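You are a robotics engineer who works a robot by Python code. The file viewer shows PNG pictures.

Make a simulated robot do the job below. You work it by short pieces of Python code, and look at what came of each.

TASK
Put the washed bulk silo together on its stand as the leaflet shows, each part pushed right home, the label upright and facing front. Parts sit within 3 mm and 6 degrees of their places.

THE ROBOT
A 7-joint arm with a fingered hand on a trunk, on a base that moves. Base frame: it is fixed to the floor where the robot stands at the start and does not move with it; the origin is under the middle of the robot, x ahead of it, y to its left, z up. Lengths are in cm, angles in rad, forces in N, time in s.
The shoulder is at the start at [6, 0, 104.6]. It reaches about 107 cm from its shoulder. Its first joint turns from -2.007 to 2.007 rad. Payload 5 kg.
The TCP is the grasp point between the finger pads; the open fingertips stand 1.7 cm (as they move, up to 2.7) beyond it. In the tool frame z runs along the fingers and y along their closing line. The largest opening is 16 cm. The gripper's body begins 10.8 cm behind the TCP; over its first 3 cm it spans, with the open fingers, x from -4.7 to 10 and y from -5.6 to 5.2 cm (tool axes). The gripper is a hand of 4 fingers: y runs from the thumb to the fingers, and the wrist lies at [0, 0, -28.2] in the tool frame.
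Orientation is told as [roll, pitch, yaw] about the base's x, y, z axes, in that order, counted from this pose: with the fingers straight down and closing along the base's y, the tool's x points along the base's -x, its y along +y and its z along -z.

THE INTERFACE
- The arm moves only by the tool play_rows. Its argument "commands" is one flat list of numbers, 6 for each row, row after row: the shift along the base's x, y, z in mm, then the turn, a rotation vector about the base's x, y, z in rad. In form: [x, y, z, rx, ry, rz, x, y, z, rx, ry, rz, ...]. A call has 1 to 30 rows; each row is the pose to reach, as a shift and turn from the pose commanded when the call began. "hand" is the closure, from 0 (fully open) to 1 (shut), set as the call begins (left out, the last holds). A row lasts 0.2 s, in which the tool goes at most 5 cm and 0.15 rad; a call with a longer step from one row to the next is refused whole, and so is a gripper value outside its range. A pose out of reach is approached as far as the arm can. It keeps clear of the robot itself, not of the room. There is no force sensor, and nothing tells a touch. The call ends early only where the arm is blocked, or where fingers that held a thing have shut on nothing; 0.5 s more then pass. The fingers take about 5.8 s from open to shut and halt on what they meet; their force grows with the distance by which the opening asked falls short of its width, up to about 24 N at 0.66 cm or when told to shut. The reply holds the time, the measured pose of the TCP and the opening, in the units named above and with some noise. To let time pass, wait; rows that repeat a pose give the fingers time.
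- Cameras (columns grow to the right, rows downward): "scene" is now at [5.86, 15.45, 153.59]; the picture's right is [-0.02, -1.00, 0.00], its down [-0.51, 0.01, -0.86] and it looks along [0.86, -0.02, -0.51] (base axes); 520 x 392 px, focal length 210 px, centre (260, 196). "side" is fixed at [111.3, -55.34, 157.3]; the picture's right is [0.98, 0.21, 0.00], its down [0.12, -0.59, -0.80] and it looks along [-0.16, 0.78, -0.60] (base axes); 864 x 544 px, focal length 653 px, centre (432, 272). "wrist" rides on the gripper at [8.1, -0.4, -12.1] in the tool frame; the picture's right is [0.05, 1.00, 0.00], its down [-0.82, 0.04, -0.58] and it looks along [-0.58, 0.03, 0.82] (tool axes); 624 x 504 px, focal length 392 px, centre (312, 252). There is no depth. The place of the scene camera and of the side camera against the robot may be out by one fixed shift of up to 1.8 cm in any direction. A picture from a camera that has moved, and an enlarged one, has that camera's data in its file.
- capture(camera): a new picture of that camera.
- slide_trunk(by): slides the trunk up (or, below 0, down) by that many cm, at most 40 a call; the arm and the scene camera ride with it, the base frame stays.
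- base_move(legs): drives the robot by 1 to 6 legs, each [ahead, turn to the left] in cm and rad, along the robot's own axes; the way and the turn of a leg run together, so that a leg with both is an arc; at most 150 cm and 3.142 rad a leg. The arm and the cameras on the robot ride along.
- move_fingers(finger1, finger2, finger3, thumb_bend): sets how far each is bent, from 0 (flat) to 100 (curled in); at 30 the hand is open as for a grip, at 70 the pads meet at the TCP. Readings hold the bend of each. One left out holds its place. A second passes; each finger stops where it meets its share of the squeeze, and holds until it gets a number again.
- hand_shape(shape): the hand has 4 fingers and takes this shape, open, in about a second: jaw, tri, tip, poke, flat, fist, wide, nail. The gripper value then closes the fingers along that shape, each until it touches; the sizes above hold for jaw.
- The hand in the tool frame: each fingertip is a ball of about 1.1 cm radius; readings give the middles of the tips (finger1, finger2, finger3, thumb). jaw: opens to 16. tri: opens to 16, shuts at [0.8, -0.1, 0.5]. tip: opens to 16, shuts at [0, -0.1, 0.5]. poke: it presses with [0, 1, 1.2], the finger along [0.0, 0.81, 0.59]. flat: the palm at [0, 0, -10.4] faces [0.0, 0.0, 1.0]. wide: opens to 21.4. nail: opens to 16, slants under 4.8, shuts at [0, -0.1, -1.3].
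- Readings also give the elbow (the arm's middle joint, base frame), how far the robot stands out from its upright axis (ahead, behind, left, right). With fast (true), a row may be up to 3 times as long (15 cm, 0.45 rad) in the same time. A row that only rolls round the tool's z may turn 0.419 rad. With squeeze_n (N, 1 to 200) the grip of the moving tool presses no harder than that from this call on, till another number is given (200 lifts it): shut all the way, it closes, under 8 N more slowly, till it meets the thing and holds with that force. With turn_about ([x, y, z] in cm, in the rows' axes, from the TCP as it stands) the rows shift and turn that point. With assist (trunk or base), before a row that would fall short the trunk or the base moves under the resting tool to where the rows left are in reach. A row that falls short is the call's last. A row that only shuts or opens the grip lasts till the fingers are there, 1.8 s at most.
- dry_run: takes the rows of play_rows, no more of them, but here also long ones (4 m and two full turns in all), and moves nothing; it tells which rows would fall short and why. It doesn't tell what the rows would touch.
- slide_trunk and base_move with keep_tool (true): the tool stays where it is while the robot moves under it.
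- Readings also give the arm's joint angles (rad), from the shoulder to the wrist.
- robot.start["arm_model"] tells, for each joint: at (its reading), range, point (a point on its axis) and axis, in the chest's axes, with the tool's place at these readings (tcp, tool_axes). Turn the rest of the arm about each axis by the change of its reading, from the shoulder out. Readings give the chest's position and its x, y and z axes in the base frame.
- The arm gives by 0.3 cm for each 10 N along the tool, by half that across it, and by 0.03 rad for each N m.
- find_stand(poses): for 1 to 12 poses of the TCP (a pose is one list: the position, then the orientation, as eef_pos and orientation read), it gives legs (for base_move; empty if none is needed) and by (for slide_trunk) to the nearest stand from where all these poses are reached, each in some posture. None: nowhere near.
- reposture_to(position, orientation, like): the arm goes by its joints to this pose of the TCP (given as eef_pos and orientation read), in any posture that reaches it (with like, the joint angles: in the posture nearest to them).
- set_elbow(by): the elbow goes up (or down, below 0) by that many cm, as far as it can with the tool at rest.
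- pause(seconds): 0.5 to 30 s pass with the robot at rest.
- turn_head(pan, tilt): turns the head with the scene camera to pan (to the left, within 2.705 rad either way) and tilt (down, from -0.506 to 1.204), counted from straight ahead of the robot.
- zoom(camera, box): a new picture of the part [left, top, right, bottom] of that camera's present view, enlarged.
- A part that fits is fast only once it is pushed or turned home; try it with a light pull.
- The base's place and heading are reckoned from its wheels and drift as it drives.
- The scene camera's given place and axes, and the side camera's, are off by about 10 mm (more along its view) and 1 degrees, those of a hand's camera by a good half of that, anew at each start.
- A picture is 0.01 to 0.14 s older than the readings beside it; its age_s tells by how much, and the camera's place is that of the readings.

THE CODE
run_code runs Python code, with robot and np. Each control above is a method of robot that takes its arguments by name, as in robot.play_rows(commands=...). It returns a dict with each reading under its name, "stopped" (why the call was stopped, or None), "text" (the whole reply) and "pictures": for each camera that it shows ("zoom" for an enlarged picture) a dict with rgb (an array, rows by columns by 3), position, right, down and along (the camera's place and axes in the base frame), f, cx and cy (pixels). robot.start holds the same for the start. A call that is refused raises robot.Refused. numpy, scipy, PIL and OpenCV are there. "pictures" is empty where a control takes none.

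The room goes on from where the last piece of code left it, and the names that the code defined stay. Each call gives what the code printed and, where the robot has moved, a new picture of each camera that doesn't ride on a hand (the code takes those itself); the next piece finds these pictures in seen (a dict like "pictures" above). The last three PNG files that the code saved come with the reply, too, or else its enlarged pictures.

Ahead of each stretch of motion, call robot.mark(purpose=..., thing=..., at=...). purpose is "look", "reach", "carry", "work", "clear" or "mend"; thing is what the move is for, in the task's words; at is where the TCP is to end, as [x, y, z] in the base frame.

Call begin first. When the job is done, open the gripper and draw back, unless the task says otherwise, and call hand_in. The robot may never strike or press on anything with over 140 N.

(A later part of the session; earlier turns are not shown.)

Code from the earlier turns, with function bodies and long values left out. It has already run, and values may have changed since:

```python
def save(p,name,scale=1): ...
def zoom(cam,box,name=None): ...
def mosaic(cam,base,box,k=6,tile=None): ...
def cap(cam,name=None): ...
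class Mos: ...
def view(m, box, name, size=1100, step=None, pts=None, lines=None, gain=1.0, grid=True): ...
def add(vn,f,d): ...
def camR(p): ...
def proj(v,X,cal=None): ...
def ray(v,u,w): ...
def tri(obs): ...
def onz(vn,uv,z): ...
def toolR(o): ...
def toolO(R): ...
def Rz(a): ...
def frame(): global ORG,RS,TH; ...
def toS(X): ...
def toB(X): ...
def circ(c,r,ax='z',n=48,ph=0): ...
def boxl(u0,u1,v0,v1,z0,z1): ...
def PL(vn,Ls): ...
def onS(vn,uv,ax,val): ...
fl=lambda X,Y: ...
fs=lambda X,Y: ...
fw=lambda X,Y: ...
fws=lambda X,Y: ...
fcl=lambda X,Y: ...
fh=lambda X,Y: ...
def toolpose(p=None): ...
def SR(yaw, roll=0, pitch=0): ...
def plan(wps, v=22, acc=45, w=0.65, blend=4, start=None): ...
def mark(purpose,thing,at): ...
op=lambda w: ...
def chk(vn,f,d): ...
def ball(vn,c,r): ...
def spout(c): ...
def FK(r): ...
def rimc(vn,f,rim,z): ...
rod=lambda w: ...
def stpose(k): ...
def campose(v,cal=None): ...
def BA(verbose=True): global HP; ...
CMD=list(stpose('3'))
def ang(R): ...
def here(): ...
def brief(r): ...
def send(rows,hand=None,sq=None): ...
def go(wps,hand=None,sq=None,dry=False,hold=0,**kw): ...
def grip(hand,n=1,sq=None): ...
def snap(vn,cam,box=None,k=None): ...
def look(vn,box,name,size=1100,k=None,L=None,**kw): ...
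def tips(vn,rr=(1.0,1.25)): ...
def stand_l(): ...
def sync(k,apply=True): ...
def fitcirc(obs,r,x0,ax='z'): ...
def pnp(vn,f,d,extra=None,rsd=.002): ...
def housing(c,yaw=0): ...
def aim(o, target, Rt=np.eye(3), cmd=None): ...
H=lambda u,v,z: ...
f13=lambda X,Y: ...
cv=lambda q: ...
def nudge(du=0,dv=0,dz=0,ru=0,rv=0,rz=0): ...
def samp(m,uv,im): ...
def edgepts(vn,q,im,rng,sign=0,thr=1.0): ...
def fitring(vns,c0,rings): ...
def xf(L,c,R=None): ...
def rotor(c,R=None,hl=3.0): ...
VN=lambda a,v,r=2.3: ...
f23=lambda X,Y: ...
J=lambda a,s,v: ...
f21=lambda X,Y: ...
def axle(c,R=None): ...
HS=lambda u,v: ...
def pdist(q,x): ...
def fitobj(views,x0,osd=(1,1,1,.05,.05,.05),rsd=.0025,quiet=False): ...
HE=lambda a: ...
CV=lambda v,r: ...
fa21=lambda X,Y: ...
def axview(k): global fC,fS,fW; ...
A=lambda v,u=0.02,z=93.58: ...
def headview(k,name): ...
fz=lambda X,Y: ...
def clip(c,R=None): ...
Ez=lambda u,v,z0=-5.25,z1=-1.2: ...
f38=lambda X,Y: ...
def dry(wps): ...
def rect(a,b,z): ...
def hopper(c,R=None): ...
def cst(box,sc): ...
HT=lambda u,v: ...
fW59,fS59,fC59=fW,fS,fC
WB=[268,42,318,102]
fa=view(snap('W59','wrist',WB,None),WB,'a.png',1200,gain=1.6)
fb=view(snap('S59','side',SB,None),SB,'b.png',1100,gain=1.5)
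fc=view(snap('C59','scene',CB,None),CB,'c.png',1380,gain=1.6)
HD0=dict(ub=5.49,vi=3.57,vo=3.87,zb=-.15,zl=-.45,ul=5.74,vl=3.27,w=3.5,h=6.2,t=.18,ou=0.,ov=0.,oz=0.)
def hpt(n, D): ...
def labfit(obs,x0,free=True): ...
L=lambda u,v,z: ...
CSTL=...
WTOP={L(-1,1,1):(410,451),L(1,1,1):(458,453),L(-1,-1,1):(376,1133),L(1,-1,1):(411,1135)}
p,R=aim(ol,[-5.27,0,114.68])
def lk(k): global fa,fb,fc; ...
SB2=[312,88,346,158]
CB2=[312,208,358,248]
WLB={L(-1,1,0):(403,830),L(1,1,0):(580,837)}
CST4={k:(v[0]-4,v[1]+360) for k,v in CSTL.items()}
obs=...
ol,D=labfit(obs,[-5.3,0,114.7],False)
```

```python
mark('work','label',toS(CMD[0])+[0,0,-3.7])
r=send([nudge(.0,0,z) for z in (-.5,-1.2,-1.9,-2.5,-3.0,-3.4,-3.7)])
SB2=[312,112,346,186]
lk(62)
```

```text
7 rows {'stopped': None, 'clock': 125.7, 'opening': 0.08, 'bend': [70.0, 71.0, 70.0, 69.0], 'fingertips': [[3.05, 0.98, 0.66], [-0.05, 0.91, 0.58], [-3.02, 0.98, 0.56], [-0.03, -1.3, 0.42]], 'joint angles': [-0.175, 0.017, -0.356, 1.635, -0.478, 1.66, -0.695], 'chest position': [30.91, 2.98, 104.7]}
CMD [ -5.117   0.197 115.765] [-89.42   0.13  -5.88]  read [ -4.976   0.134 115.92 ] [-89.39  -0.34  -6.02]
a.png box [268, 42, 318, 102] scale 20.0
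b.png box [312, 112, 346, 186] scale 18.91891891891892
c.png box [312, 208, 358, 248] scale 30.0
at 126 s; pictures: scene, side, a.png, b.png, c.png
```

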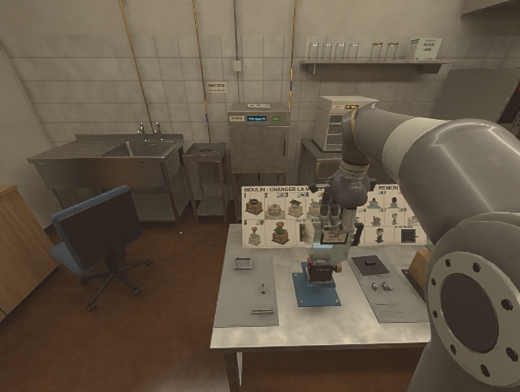

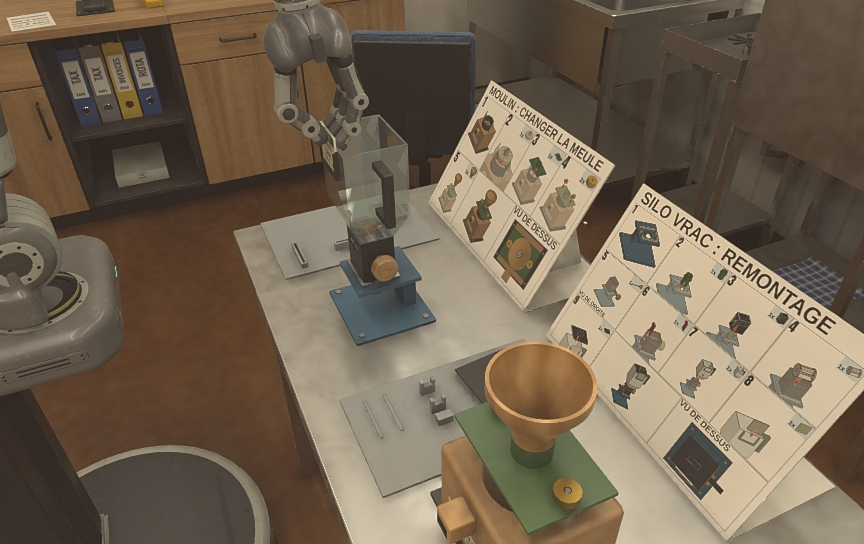

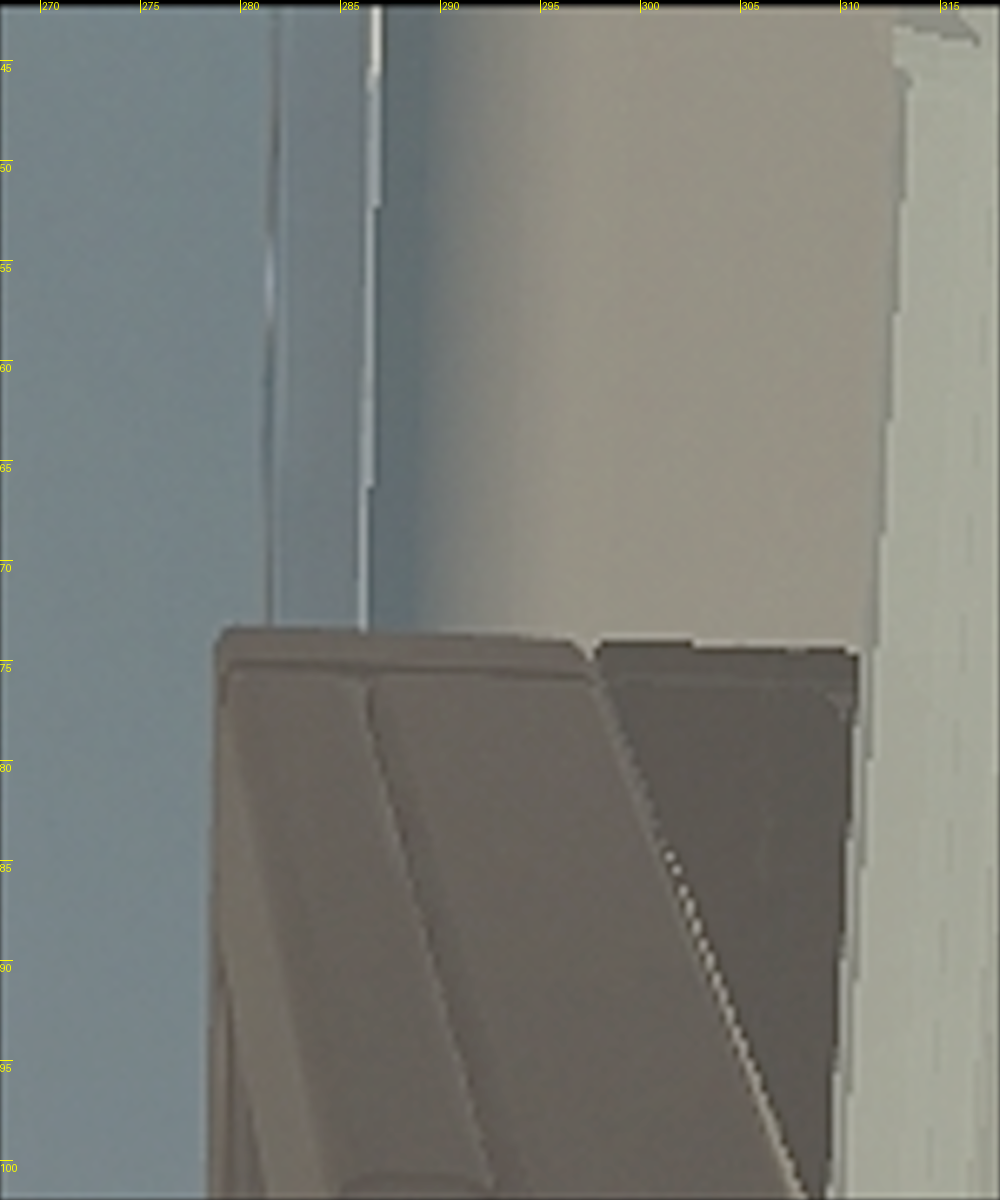

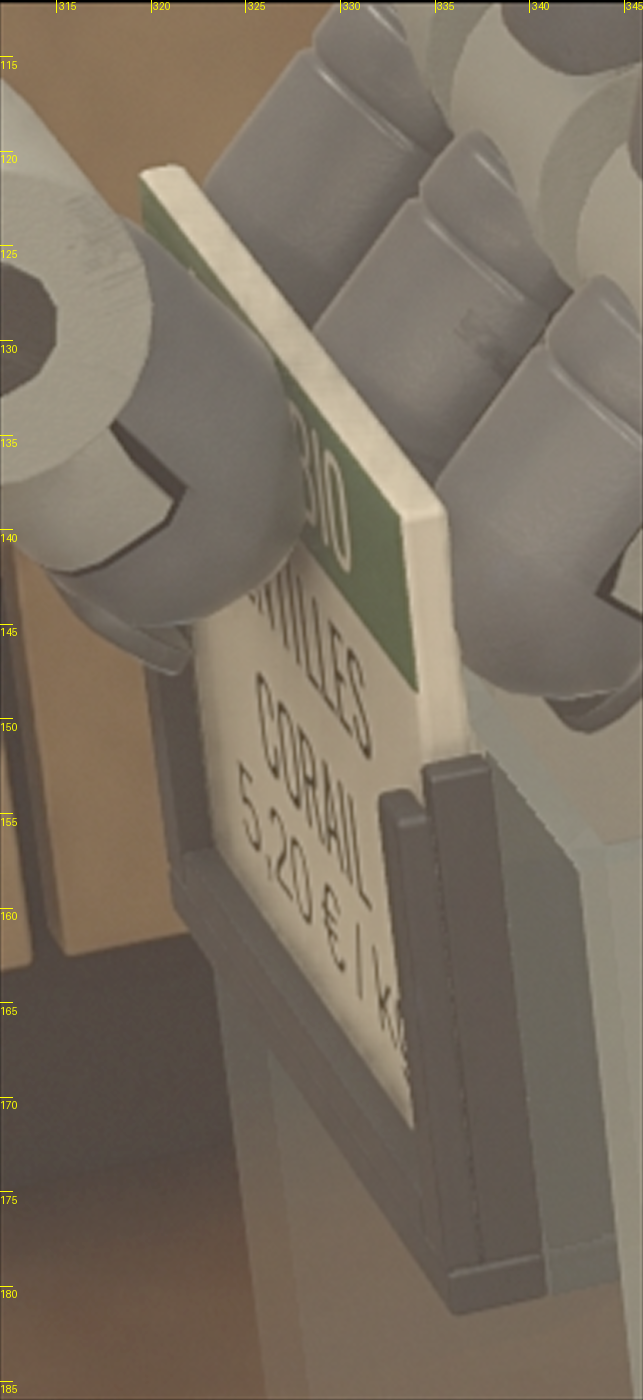

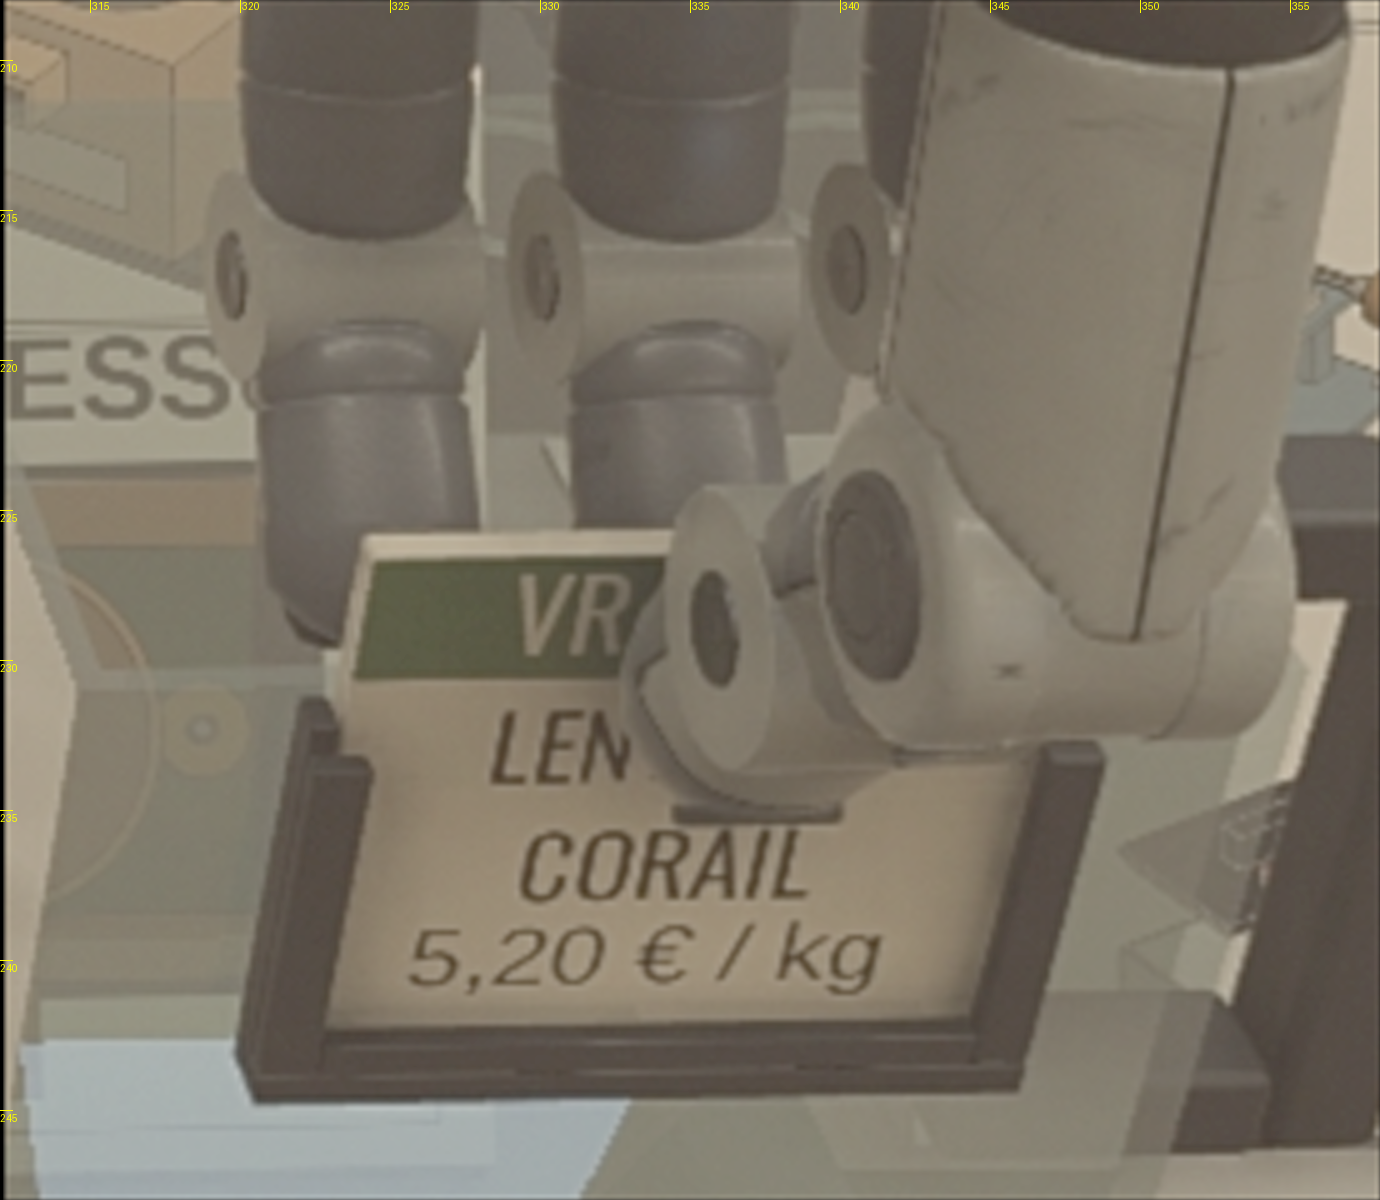

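```python
obs=[('S62',fb,{L(-1,1,1):(138,172),L(1,1,1):(182,164),L(-1,-1,1):(401,521),L(1,-1,1):(446,512)}),
 ('C62',fc,{**{k:(v[0],v[1]+1) for k,v in CST4.items()},L(-1,1,1):(371,562),L(1,1,1):(362,536)})]
for p in [(138,172),(401,521)]: print(onS('S62',fb(*p),0,-5.43))
print('floor top',onS('S62',fb(452,1272),1,-3.84),onS('S62',fb(543,1253),1,-3.84))
print('label top',toS(tri([('S62',*fb(138,172)),('C62',*fc(371,562))])),onS('S62',fb(138,172),1,3.48),onS('S62',fb(401,521),1,-3.48))
```

```text
[ -5.43   3.46 116.35]
[ -5.43  -3.5  116.32]
floor top [ -5.78  -3.84 110.16] [ -5.04  -3.84 110.16]
label top [ -5.41239729   3.57775111 116.2791403 ] [ -5.42   3.48 116.34] [ -5.43  -3.48 116.31]
at 126 s; pictures: none, as the robot has not moved
```

```python
r=send([nudge(dz=-.22),nudge(dz=.12)])
mark('clear','label',toS(CMD[0])+[0,-.5,3.8])
r=send([nudge()]*3+[nudge(dz=.4),nudge(dz=1.8),nudge(dv=-.5,dz=3.8)],hand=op(4.2))
print('elbow',toS(np.array(r['elbow'])))
fS=look('S63',[445,335,535,420],'b.png',1080,gain=1.4)
fC=look('C63',[305,200,400,290],'c.png',1330,gain=1.4)
fW=look('W63',[260,40,520,300],'a.png',1300)
```

```text
2 rows {'stopped': None, 'clock': 126.3, 'opening': 0.11, 'bend': [70.0, 71.0, 71.0, 69.0], 'fingertips': [[3.05, 0.98, 0.66], [-0.05, 0.91, 0.58], [-3.02, 0.98, 0.56], [-0.03, -1.3, 0.42]], 'joint angles': [-0.175, 0.017, -0.356, 1.634, -0.478, 1.663, -0.698], 'chest position': [30.95, 3.0, 104.68]}
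CMD [ -5.117   0.197 115.885] [-89.42   0.13  -5.88]  read [ -4.954   0.131 115.93 ] [-89.4   -0.22  -6.02]
6 rows {'stopped': None, 'clock': 128.9, 'opening': 4.17, 'bend': [60.0, 60.0, 60.0, 60.0], 'fingertips': [[3.05, 3.13, 0.57], [-0.02, 3.16, 0.62], [-3.03, 3.08, 0.67], [0.04, -3.39, 0.36]], 'joint angles': [-0.162, 0.03, -0.361, 1.531, -0.529, 1.787, -0.768], 'chest position': [30.95, 2.99, 104.68]}
CMD [ -5.117  -0.303 119.685] [-89.42   0.13  -5.88]  read [ -5.039  -0.585 119.56 ] [-89.4   -0.23  -5.9 ]
elbow [-46.77470639   7.34373901 143.18      ]
b.png box [445, 335, 535, 420] scale 12.0
c.png box [305, 200, 400, 290] scale 14.0
a.png box [260, 40, 520, 300] scale 5.0
at 129 s; pictures: scene, side, b.png, c.png, a.png
```

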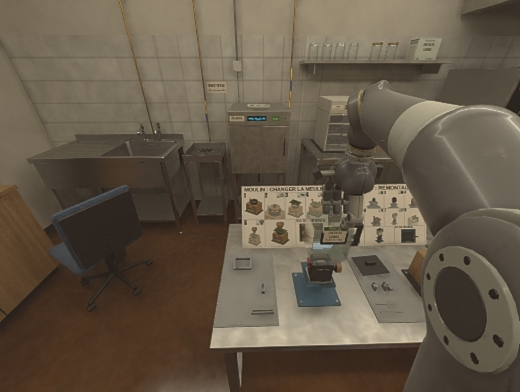

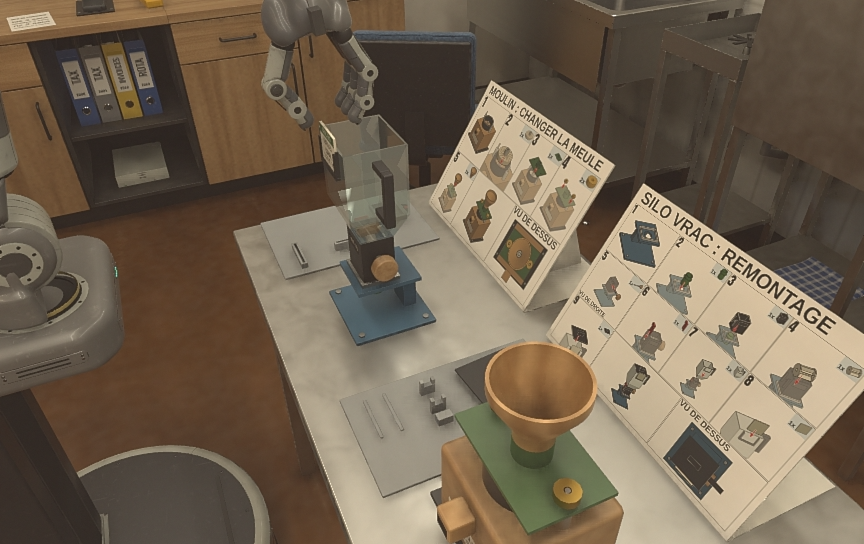

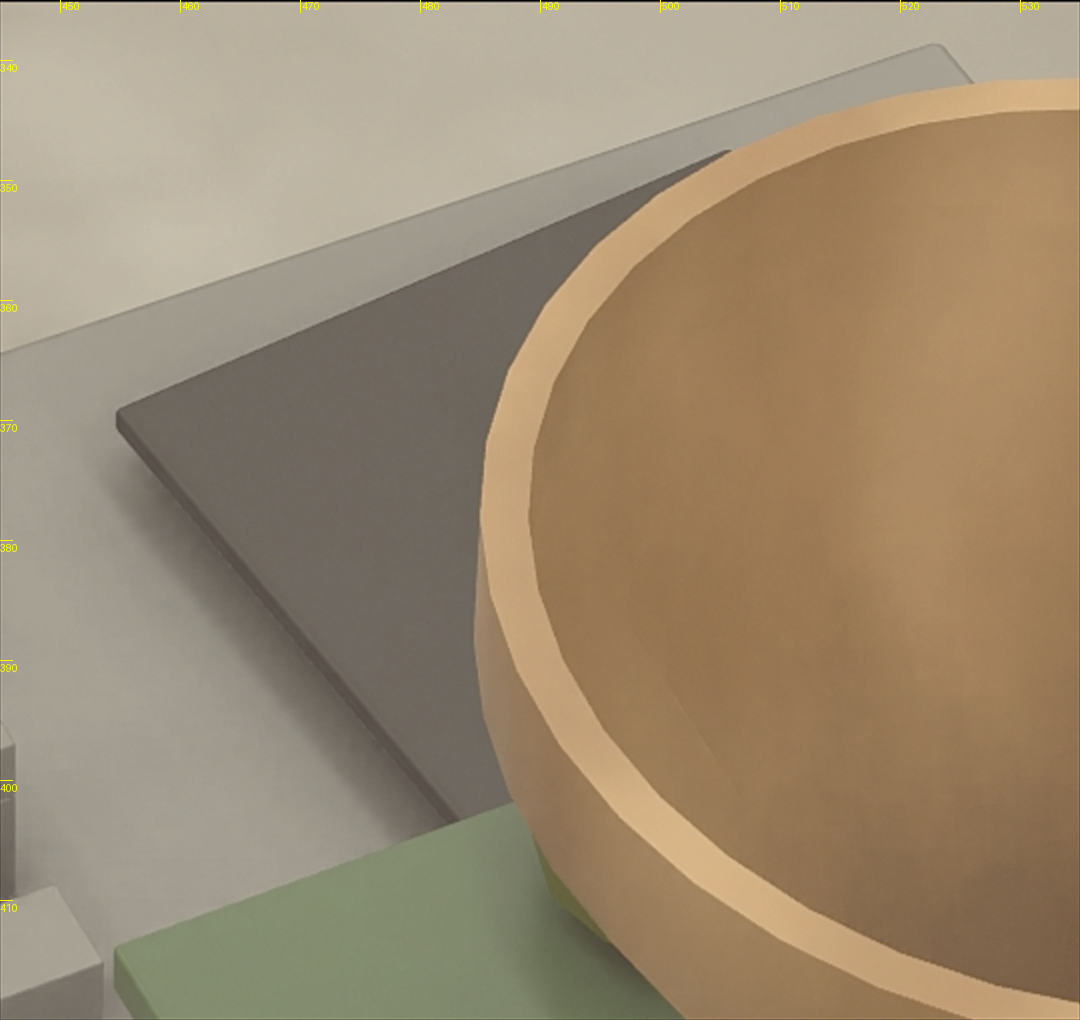

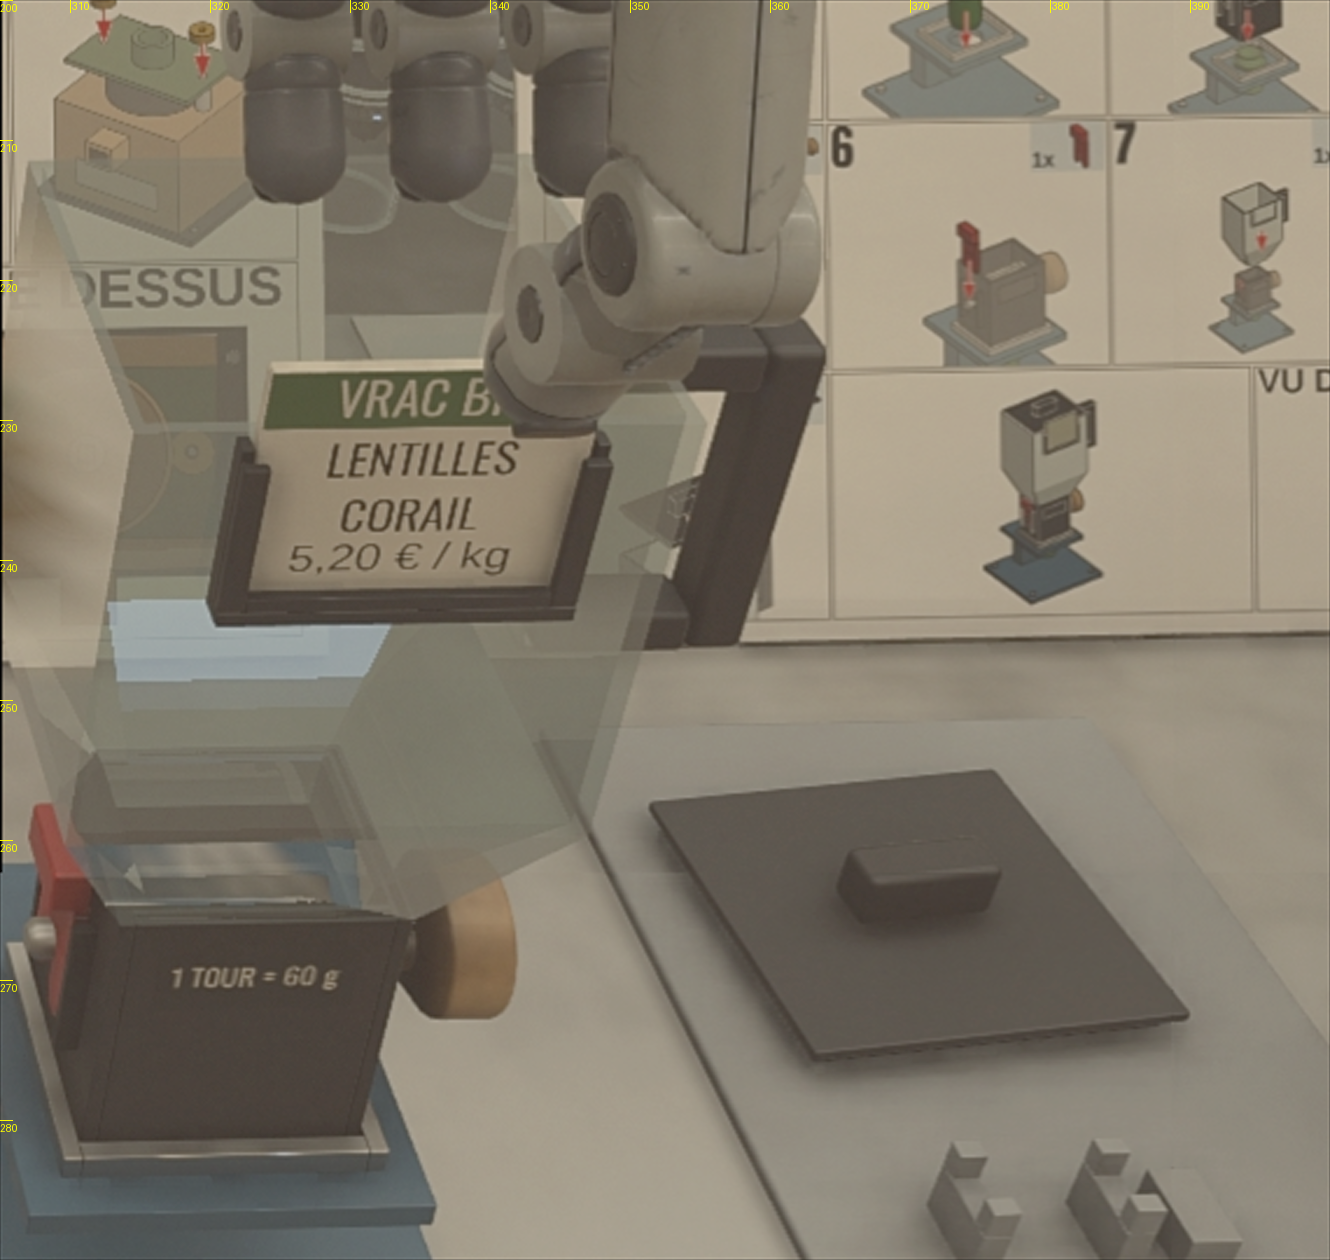

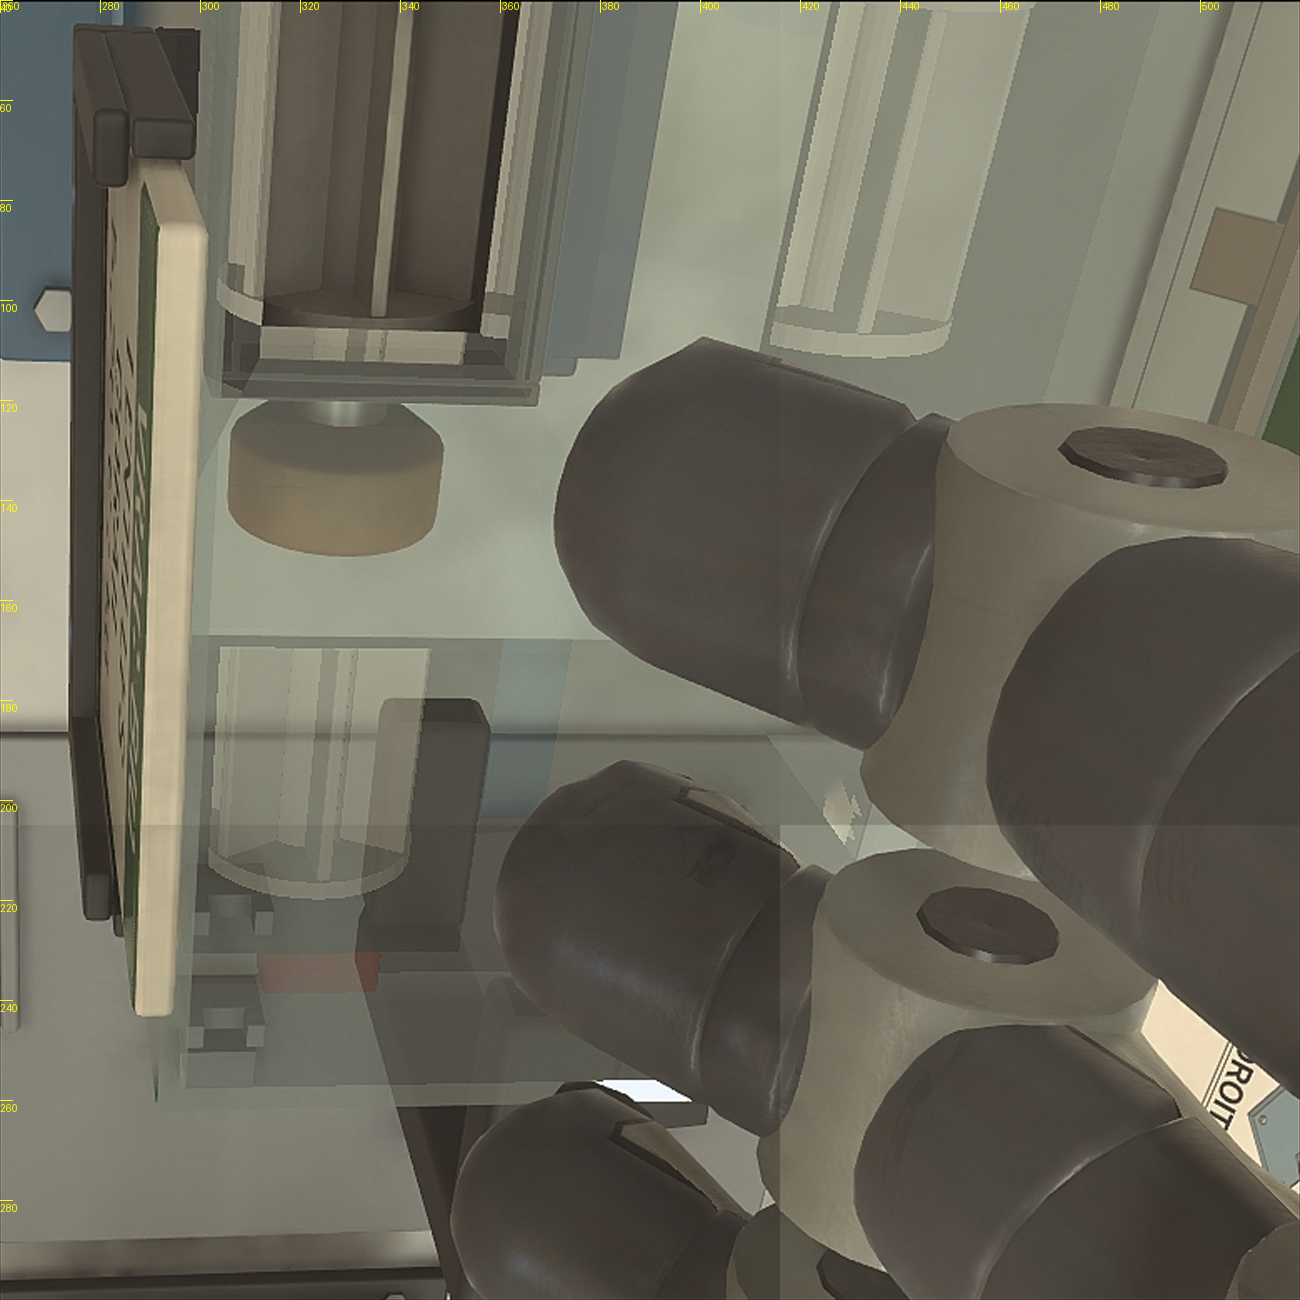

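```python
RD=RS@Rz(np.radians(5.5))@RS.T@SR(-90,0,-3.5)
print(ang(RD))
mark('reach','lid',[11.2,-26.55,83.7])
wps=[([3,-19,118.5],SR(-87,0,-5),22),([9,-26,103],RD,22),([11.2,-26.55,93],RD,20),([11.2,-26.55,87.0],RD,12)]
go(wps,dry=True)
```

```text
[-84.51019588   0.33525345  -3.48392647]
16 every row is in reach
fingertips at the last pose, as now bent (base frame): [[107.2, 19.4, 86.6], [109.2, 17.2, 86.6], [111.2, 14.9, 86.6], [104.4, 12.9, 86.3]]
at 129 s; pictures: scene, side
```

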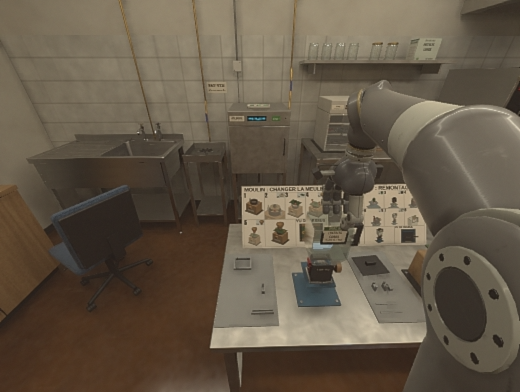

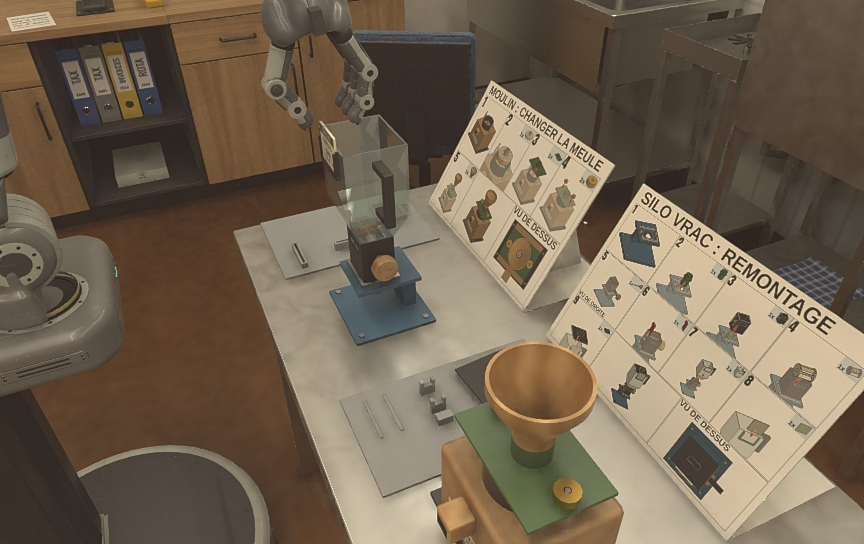

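```python
r=go(wps,hand=op(3.6))
print('elbow',toS(np.array(r['elbow'])))
fW=look('W64',[140,20,480,340],'a.png',1360,gain=1.4)
```

```text
16 rows {'stopped': None, 'clock': 132.5, 'opening': 3.59, 'bend': [61.0, 61.0, 61.0, 61.0], 'fingertips': [[2.95, 2.89, 0.55], [0.03, 2.82, 0.61], [-2.96, 2.85, 0.57], [-0.02, -3.06, 0.42]], 'joint angles': [0.305, 0.908, -0.414, 1.091, 0.009, 1.372, -1.201], 'chest position': [30.97, 2.99, 104.66]}
CMD [ 11.2  -26.55  87.  ] [-84.51   0.34  -3.48]  read [ 11.139 -26.774  86.87 ] [-84.45   0.37  -3.82]
elbow [-20.5848776   -3.49093532 125.36      ]
a.png box [140, 20, 480, 340] scale 4.0
at 133 s; pictures: scene, side, a.png
```

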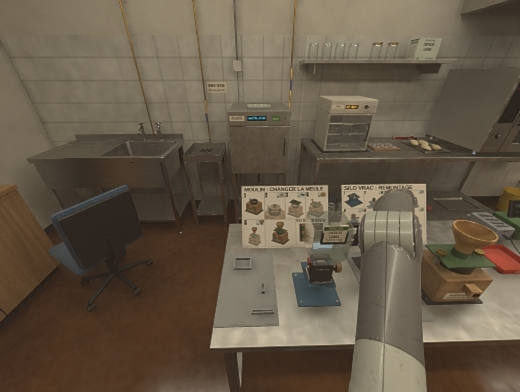

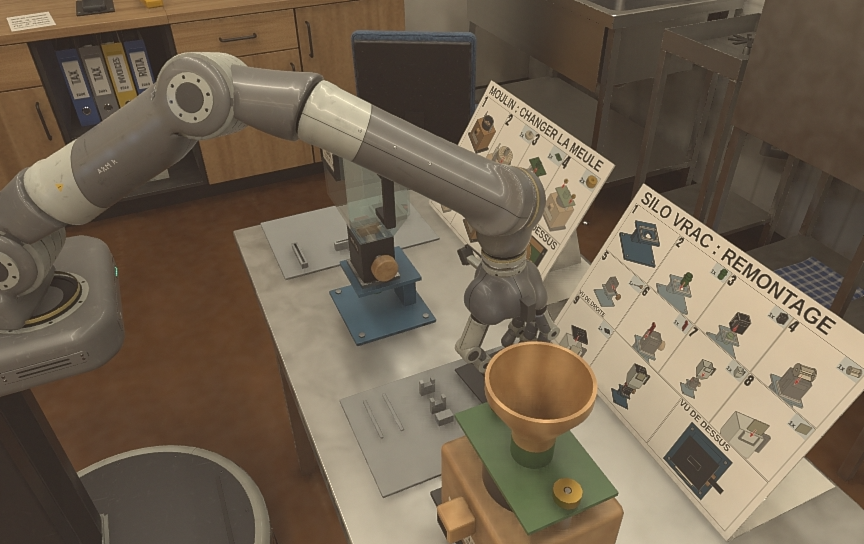

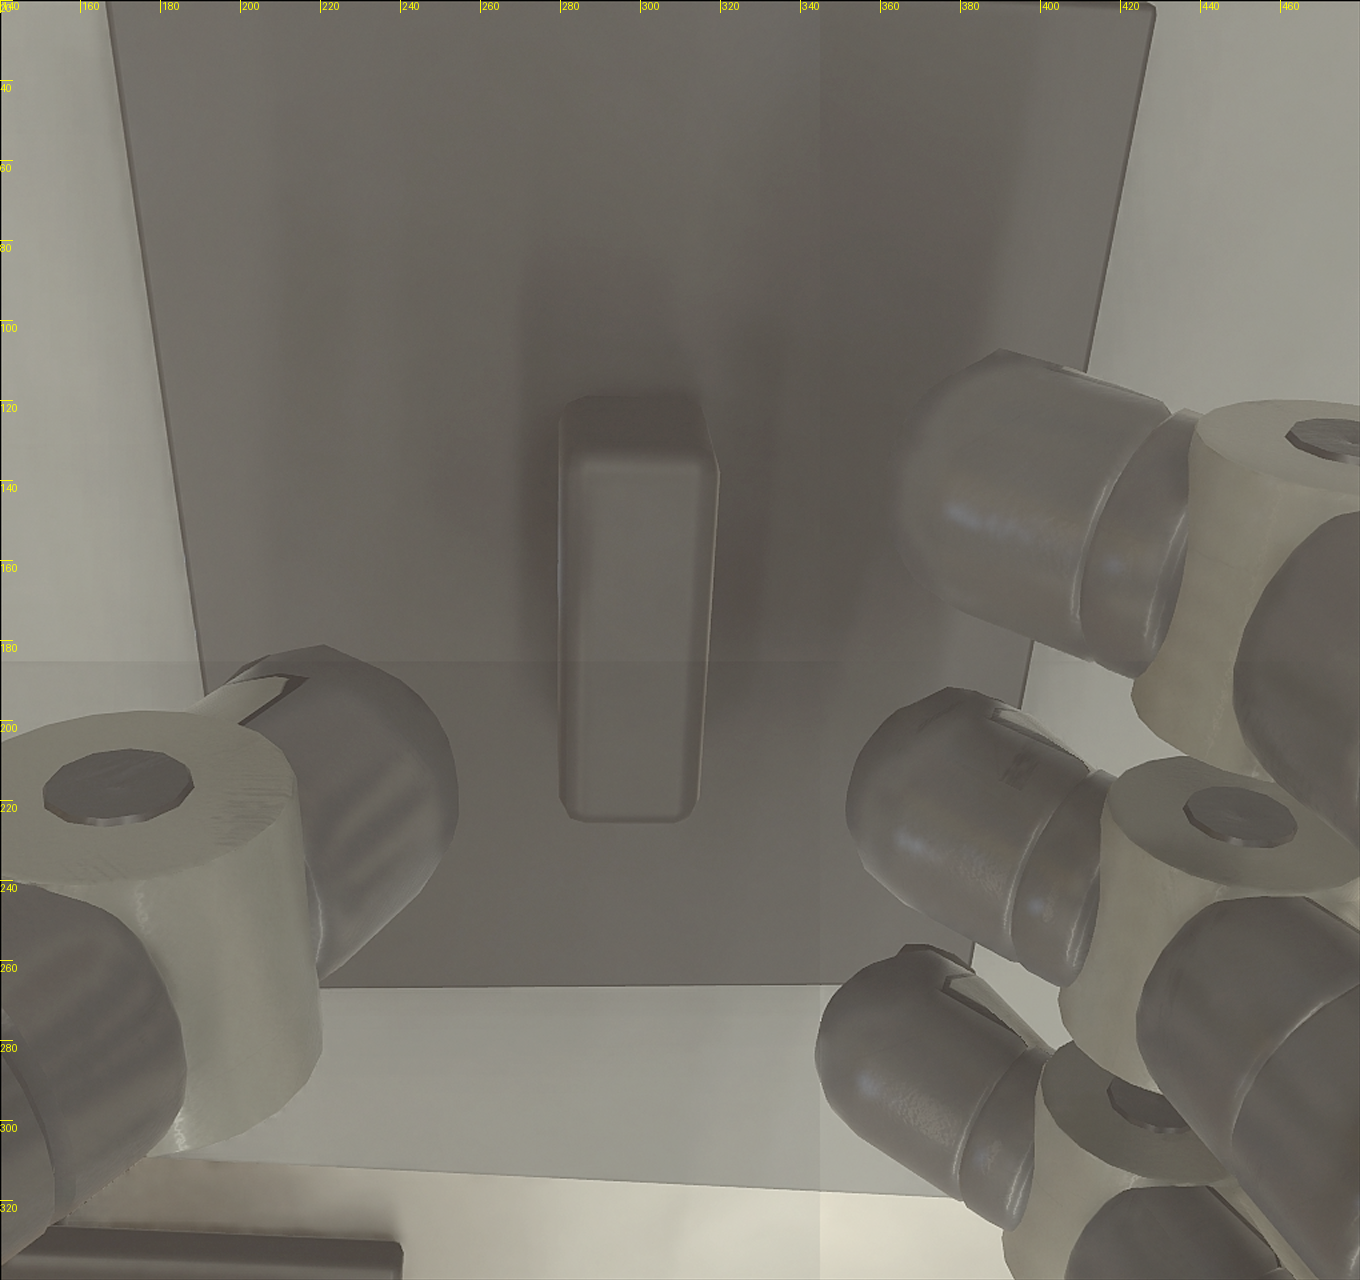

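```python
fW=look('W64',[140,0,480,340],'a.png',1360,gain=1.4)
fW64=fW
f_=lambda u,v: fW(u,v+80)
print('knob',[onS('W64',f_(*p),2,83.45) for p in [(559,465),(720,470),(559,815),(697,815)]])
print('plate',[onS('W64',f_(*p),2,81.55) for p in [(108,0),(203,690),(1157,10),(972,965),(330,988),(830,985)]])
am=robot.start['arm_model']; print(type(am), am if not isinstance(am,dict) else am.keys())
print(am)
fC=look('C64',[320,185,430,290],'c.png',1100,gain=1.4)
```

```text
a.png box [140, 0, 480, 340] scale 4.0
knob [array([ 10.1 , -24.77,  83.45]), array([ 11.69, -24.63,  83.45]), array([ 10.5 , -28.81,  83.45]), array([ 12.08, -28.65,  83.45])]
plate [array([  5.6 , -21.57,  81.55]), array([  6.26, -28.65,  81.55]), array([ 15.5 , -20.25,  81.55]), array([ 16.65, -31.85,  81.55]), array([  7.82, -33.03,  81.55]), array([ 14.71, -32.38,  81.55])]
<class 'dict'> dict_keys(['at', 'range', 'point', 'axis', 'slides', 'tcp', 'tool_axes'])
{'at': [-0.25133, 0.38327, 0.1946, 1.38632, -0.57002, 1.65021, -1.62089], 'range': [[-1.95477, 1.95477], [-0.31416, 2.70526], [-2.56563, 2.56563], [0.03491, 2.56563], [-2.86234, 2.86234], [-2.86234, 2.86234], [-3.00197, 3.00197]], 'point': [[5.99, -0.01, -9.99], [5.99, -0.01, 0.01], [10.2, 1.07, 10.77], [23.3, 5.22, 34.44], [35.24, 10.61, 35.92], [58.92, 21.93, 30.82], [58.92, 21.93, 23.82]], 'axis': [[0.0001, 0.0001, -1.0], [-0.2487, 0.9686, 0.0001], [0.3621, 0.0929, 0.9275], [-0.4177, 0.9057, 0.0724], [0.8856, 0.4236, -0.1904], [0.0435, 0.8649, -0.5], [0.0002, 0.0001, -1.0]], 'slides': [False, False, False, False, False, False, False], 'tcp': [58.92, 21.93, 2.65], 'tool_axes': [[-1.0, 0.0001, -0.0002], [0.0001, 1.0, 0.0001], [0.0002, 0.0001, -1.0]]}
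c.png box [320, 185, 430, 290] scale 10.0
at 133 s; pictures: a.png, c.png
```

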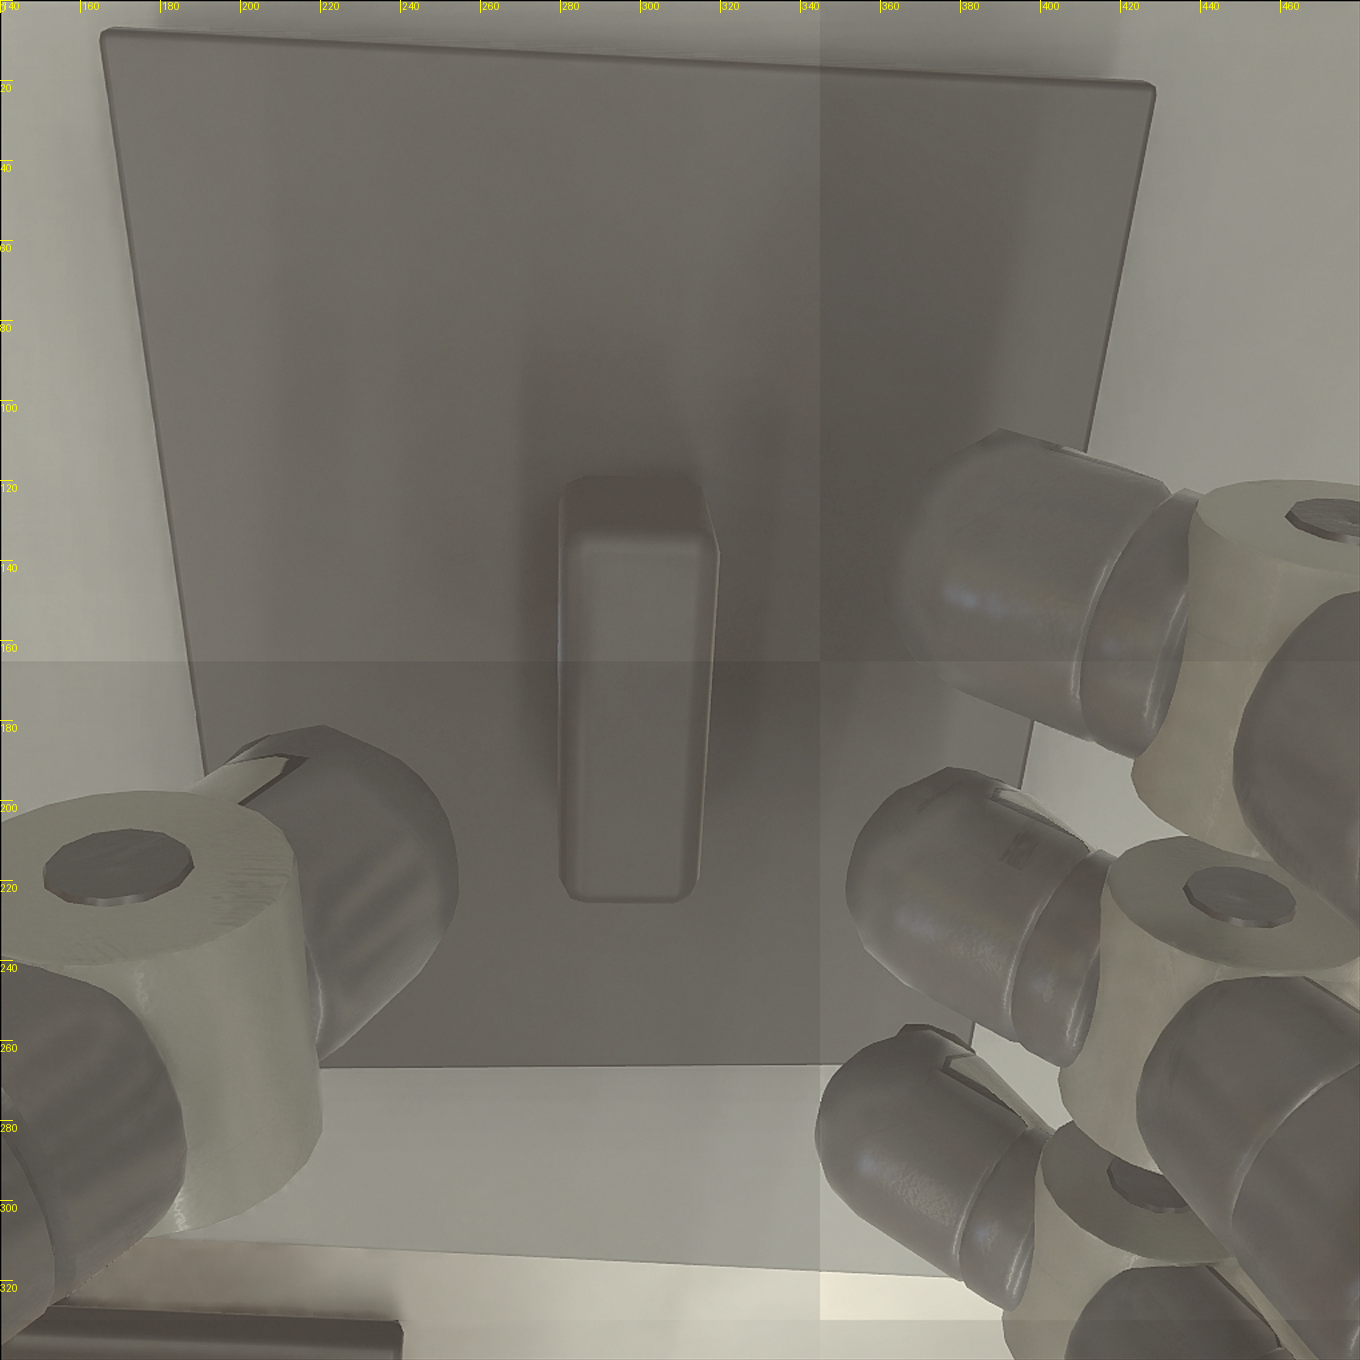

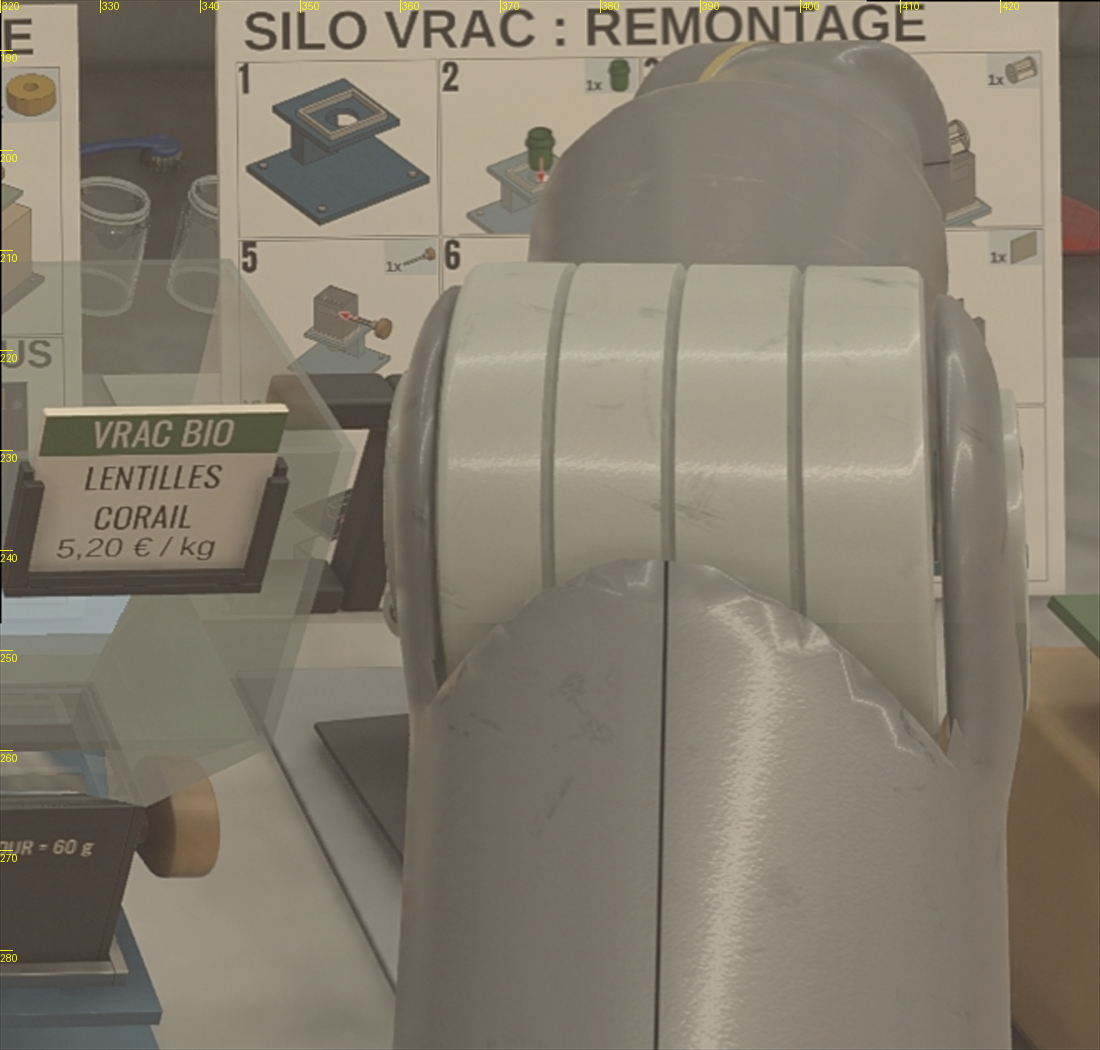

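```python
P,R=stpose('64'); p=toS(P); print(p)
d=np.array([11.2,-26.71,83.62])-p; print(d)
rows=[nudge(*(d*[.5,.5,.42])),nudge(*(d*[1,1,.8])),nudge(*d)]+[nudge(*d)]*5
r=send(rows,hand=1,sq=20)
fW=look('W65',[120,0,500,340],'a.png',1330,gain=1.4)
```

```text
[ 11.13941394 -26.77399196  86.87      ]
[ 0.06058606  0.06399196 -3.25      ]
8 rows {'stopped': None, 'clock': 134.6, 'opening': 0.86, 'bend': [68.0, 66.0, 73.0, 68.0], 'fingertips': [[3.07, 1.32, 0.66], [-0.01, 1.91, 0.54], [-3.02, 0.34, 0.29], [0.01, -1.51, 0.3]], 'joint angles': [0.311, 0.941, -0.398, 1.114, 0.042, 1.3, -1.183], 'chest position': [30.96, 3.0, 104.65]}
CMD [ 11.261 -26.486  83.75 ] [-84.51   0.34  -3.48]  read [ 11.183 -26.867  83.7  ] [-84.51   0.37  -3.88]
a.png box [120, 0, 500, 340] scale 3.5
at 135 s; pictures: scene, side, a.png
```

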